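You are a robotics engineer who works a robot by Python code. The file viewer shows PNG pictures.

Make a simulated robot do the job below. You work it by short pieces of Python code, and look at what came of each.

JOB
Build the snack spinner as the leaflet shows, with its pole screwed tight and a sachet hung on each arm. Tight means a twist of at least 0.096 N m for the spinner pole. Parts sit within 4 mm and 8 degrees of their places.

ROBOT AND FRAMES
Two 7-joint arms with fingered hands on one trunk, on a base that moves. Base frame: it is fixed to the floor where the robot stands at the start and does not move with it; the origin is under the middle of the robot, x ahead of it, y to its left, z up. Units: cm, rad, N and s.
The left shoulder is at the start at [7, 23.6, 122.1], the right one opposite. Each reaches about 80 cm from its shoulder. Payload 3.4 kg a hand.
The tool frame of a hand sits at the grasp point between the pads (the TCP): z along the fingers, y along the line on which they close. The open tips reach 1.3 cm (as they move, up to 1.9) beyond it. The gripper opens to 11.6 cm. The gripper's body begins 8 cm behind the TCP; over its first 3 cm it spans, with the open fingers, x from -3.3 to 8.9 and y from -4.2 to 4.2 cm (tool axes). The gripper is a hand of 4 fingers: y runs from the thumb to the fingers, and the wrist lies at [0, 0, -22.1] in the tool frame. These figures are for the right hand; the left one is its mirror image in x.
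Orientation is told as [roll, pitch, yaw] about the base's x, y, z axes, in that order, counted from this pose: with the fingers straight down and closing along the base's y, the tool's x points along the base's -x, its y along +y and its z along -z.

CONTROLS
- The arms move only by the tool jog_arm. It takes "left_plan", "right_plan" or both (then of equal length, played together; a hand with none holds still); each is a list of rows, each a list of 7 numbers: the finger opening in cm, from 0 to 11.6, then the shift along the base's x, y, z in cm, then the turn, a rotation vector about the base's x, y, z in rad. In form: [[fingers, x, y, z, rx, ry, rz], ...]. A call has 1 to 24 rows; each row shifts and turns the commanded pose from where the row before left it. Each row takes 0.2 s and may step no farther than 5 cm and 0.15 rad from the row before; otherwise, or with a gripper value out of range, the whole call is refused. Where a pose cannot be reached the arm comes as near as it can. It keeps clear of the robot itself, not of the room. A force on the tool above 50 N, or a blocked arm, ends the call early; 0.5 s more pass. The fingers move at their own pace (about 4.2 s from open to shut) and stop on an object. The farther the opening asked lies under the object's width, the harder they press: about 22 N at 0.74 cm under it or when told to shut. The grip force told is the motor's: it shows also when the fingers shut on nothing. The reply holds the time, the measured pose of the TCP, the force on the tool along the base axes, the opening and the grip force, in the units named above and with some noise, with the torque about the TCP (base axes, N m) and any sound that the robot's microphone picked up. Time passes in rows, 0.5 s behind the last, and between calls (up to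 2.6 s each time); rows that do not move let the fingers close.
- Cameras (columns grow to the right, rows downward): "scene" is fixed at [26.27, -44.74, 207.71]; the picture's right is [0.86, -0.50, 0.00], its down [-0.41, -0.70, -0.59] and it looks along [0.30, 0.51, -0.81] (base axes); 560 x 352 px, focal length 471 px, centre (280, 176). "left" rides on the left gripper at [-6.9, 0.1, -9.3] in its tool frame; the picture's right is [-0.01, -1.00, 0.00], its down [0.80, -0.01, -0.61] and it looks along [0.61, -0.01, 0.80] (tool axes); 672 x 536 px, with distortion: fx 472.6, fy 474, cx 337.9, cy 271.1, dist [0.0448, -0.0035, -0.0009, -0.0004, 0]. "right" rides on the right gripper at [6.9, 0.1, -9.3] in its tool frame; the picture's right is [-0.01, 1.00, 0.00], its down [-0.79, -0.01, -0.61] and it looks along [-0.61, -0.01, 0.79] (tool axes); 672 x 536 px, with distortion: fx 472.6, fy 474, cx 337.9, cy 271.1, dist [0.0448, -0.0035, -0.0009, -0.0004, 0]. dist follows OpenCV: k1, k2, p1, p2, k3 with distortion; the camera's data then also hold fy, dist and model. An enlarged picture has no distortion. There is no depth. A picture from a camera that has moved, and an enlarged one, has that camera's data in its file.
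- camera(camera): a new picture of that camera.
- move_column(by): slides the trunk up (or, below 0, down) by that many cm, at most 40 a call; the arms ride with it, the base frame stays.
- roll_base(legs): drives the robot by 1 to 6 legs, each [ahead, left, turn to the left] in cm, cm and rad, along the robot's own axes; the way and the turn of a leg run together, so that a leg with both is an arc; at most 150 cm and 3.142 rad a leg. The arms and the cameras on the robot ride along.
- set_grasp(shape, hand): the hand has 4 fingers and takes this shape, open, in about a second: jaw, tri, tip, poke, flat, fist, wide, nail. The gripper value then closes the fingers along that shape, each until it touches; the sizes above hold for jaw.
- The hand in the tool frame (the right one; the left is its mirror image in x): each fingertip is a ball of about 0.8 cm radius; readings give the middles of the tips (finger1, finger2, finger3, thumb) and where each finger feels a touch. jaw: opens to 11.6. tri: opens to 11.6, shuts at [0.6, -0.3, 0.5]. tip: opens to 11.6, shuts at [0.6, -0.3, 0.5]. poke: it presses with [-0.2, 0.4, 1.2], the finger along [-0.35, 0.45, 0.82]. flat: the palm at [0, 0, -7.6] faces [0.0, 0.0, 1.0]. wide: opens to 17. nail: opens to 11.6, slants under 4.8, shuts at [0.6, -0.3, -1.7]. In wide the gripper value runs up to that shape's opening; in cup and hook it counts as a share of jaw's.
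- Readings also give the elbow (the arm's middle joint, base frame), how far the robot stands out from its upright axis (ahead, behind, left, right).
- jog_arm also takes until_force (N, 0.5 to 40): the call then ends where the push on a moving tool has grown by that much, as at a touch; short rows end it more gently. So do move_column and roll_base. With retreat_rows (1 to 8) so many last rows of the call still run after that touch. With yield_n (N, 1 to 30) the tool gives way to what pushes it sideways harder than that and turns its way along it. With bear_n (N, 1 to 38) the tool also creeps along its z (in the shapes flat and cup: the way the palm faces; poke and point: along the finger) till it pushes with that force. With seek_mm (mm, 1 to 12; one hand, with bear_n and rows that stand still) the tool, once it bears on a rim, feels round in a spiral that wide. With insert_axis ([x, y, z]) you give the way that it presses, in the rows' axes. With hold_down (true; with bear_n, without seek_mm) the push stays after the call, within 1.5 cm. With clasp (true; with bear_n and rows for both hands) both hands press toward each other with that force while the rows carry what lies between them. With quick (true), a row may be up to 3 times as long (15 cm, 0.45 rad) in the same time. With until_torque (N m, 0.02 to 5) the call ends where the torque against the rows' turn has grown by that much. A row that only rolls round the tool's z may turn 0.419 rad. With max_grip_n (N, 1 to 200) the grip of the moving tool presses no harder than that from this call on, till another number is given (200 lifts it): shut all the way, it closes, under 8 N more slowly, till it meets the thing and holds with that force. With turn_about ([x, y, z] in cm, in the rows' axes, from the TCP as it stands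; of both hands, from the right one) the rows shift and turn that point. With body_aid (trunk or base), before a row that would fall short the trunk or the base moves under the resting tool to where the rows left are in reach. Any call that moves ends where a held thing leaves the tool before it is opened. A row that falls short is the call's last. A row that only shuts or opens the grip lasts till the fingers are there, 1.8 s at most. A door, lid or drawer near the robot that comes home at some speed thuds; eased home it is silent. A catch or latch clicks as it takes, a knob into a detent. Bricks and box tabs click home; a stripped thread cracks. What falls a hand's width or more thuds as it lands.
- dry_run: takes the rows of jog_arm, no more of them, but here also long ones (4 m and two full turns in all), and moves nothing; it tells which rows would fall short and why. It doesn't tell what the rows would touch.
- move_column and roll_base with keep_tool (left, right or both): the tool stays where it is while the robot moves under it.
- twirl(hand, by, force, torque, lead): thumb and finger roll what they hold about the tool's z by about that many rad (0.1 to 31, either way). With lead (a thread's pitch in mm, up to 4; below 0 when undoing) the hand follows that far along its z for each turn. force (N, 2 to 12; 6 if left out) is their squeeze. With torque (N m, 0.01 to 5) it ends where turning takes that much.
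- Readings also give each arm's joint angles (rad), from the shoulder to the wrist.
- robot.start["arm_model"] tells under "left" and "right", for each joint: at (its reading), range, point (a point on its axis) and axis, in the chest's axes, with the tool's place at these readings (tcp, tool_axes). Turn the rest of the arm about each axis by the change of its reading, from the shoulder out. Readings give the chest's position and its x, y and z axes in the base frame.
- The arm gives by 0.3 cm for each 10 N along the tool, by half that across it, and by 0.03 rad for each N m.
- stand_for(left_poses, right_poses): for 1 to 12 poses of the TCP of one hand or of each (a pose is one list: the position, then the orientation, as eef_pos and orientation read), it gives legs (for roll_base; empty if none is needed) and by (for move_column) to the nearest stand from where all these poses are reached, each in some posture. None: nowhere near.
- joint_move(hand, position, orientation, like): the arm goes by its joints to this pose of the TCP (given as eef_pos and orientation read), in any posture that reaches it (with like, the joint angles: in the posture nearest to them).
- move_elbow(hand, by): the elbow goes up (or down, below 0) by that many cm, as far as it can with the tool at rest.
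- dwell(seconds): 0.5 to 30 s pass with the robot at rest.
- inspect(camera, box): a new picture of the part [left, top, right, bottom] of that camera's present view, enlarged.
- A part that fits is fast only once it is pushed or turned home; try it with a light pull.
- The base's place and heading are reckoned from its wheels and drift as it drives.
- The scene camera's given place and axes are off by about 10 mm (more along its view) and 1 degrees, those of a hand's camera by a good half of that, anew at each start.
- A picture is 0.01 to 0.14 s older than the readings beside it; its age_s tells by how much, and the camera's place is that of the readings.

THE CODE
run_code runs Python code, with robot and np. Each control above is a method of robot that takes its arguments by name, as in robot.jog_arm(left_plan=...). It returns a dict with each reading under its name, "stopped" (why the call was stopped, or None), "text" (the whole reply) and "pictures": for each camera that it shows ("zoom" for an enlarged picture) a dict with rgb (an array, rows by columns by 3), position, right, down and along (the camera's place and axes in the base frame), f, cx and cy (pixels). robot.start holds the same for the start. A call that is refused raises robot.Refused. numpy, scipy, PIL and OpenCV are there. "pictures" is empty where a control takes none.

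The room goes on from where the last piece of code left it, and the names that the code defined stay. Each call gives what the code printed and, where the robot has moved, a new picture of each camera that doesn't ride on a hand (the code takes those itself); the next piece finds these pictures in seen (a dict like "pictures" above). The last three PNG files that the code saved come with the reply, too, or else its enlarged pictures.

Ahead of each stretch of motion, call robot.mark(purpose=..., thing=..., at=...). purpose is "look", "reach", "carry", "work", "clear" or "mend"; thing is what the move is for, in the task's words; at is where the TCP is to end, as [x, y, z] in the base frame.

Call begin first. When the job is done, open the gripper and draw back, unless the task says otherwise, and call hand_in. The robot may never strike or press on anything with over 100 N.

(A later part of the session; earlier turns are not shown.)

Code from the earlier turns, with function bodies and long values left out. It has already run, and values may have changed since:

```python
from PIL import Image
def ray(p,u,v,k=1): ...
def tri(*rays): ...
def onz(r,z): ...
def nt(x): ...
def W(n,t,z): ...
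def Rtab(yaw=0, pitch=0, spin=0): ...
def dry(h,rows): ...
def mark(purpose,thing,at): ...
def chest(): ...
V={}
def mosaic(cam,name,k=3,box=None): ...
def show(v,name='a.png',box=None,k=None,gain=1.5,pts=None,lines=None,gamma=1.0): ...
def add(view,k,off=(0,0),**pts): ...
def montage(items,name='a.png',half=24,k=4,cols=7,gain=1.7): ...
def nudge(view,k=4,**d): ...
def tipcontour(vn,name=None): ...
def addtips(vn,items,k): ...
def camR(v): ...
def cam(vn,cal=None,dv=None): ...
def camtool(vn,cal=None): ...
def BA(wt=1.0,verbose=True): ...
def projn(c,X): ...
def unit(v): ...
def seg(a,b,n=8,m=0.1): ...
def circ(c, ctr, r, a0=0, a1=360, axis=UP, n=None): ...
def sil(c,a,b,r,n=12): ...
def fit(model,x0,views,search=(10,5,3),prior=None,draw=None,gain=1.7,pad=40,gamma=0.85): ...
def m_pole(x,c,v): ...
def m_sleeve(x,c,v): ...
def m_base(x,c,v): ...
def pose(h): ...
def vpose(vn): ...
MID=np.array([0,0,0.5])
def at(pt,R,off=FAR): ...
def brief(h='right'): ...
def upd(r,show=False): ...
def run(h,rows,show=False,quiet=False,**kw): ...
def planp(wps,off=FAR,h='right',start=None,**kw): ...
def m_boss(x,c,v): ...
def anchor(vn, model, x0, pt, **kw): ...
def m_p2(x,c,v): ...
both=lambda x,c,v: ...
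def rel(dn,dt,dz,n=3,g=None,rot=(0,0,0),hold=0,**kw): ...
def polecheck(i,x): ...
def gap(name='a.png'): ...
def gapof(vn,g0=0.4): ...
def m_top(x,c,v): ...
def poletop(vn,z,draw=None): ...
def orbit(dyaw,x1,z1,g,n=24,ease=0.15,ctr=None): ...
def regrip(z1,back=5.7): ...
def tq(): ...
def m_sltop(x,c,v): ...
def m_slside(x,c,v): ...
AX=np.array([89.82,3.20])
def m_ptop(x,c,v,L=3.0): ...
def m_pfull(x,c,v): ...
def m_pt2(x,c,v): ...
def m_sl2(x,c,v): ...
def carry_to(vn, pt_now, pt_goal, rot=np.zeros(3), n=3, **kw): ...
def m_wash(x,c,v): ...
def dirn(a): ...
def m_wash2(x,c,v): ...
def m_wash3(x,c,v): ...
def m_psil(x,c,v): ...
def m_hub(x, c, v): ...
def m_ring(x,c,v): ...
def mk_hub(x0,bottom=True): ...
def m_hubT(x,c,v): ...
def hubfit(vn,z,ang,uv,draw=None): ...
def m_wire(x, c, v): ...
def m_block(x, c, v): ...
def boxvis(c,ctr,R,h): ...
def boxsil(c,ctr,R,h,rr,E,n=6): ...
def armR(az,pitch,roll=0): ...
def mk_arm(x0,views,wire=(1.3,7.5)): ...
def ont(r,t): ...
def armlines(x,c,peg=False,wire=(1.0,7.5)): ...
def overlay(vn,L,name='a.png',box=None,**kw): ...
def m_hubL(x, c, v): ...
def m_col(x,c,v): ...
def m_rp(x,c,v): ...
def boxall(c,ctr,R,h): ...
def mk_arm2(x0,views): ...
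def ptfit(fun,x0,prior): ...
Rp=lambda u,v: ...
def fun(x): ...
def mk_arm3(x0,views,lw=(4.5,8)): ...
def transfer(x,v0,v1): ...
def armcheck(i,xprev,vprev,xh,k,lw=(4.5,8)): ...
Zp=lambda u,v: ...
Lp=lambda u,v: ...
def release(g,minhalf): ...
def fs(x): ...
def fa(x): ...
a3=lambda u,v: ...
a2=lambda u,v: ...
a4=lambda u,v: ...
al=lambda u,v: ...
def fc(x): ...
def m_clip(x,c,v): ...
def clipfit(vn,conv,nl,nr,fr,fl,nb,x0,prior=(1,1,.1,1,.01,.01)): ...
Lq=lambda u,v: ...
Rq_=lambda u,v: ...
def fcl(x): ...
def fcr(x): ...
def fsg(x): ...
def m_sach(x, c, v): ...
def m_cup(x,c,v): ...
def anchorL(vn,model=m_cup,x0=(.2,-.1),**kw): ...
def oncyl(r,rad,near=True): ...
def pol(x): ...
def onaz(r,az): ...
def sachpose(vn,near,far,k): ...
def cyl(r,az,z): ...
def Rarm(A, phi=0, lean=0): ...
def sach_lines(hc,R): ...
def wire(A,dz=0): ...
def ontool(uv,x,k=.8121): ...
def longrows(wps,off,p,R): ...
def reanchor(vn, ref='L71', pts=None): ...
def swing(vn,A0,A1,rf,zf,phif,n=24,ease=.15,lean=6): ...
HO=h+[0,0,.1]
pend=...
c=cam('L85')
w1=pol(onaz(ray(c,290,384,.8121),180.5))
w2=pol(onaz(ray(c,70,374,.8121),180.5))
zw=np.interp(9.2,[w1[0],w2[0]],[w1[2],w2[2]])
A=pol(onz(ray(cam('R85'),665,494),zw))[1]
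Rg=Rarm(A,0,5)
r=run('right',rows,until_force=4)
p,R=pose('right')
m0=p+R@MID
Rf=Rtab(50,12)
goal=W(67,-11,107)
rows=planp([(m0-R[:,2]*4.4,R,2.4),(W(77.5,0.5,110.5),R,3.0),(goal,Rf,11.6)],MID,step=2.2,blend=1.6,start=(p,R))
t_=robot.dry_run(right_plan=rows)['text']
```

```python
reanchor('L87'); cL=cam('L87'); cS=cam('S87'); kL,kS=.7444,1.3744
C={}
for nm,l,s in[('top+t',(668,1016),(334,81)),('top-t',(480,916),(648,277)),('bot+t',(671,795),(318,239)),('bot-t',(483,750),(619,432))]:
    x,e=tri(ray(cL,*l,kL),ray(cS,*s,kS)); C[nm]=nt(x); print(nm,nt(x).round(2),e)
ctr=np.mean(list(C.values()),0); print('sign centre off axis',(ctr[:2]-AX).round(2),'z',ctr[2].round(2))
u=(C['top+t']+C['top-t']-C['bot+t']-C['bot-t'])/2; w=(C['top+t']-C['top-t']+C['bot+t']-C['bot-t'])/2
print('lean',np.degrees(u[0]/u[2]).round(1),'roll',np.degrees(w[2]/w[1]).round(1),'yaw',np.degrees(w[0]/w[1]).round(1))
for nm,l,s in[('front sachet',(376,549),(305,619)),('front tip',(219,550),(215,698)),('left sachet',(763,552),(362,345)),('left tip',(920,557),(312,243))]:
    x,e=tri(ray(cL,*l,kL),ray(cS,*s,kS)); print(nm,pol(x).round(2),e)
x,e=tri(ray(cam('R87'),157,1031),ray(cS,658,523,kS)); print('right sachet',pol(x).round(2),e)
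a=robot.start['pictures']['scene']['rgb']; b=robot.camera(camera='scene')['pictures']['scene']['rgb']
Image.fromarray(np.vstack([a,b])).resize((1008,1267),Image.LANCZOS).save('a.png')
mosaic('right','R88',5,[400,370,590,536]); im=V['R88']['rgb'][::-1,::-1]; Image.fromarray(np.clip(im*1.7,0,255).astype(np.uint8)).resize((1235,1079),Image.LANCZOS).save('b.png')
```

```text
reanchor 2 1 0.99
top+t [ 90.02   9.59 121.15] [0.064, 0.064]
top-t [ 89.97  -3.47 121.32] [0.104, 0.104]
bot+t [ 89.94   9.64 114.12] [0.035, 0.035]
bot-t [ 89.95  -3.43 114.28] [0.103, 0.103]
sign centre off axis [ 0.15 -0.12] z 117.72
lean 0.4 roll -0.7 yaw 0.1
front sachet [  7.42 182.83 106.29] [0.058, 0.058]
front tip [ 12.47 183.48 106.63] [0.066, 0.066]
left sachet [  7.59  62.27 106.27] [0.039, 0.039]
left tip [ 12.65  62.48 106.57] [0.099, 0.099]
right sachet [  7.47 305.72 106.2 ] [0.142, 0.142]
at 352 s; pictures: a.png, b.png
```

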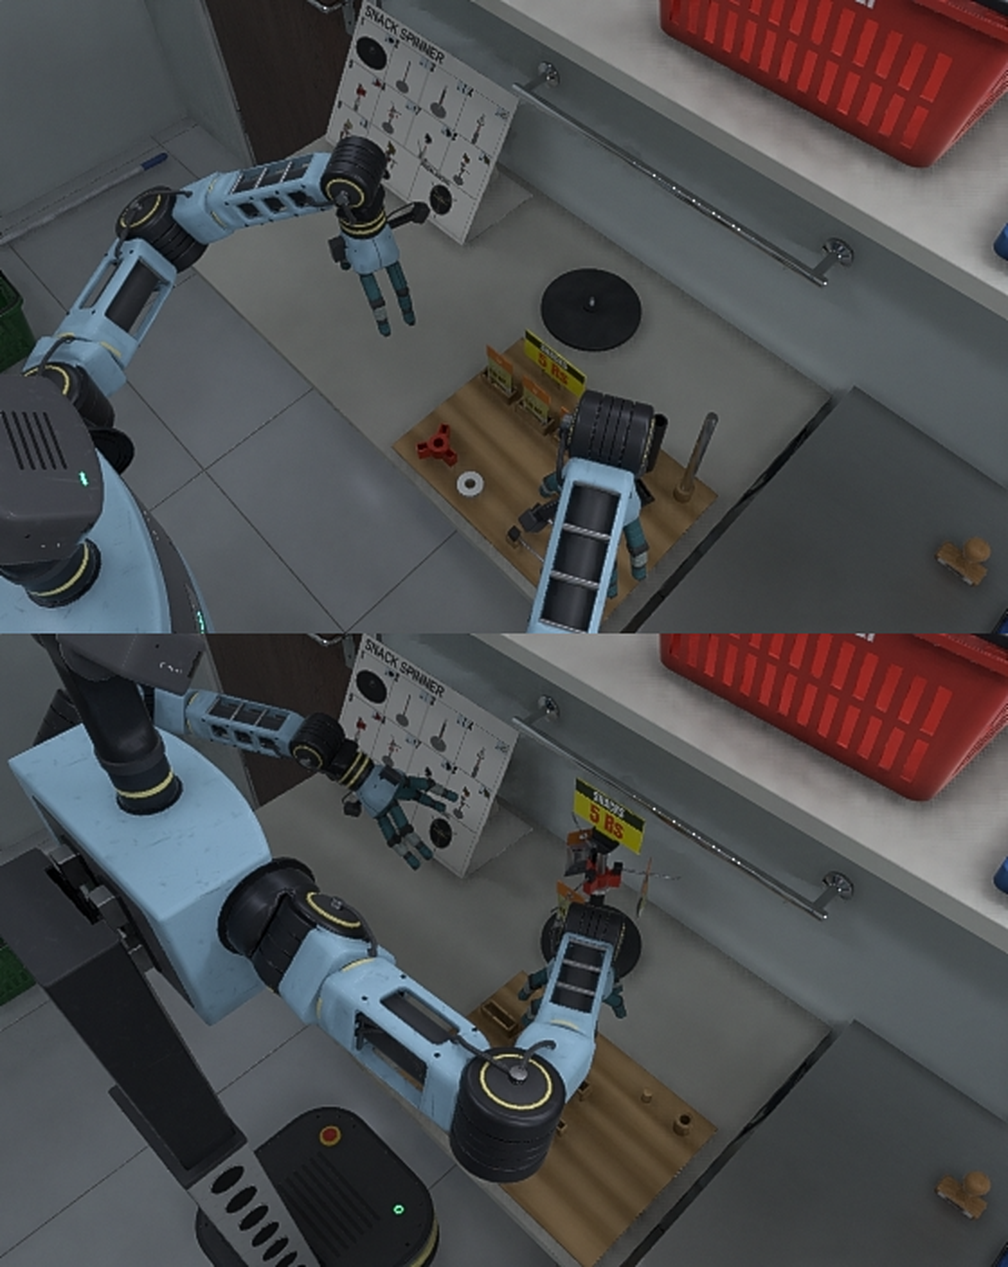

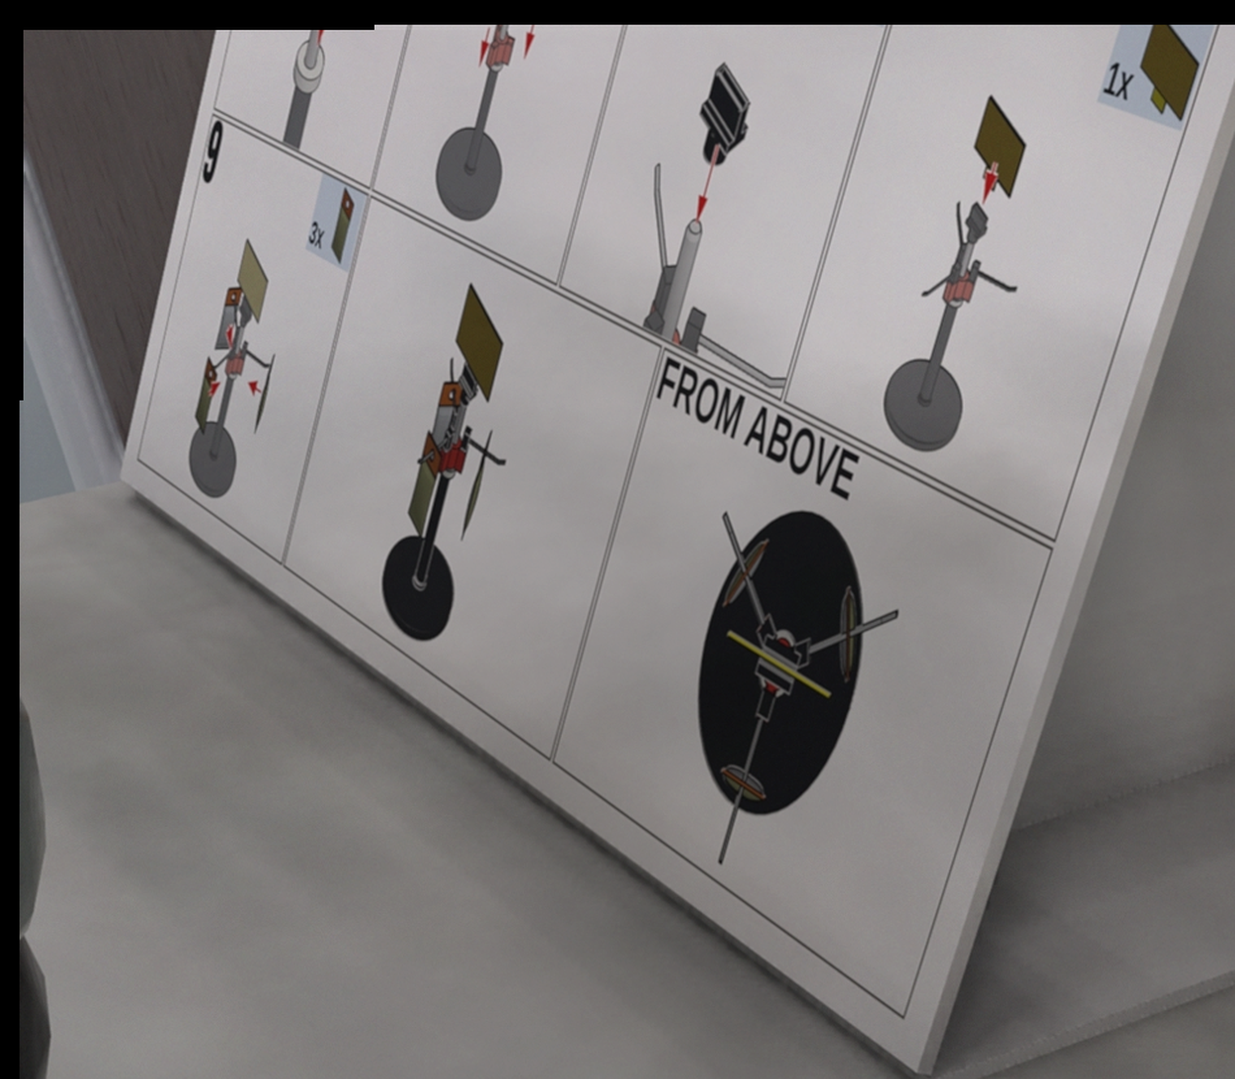

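Request:
hand_in()

```text
Handed in.
```

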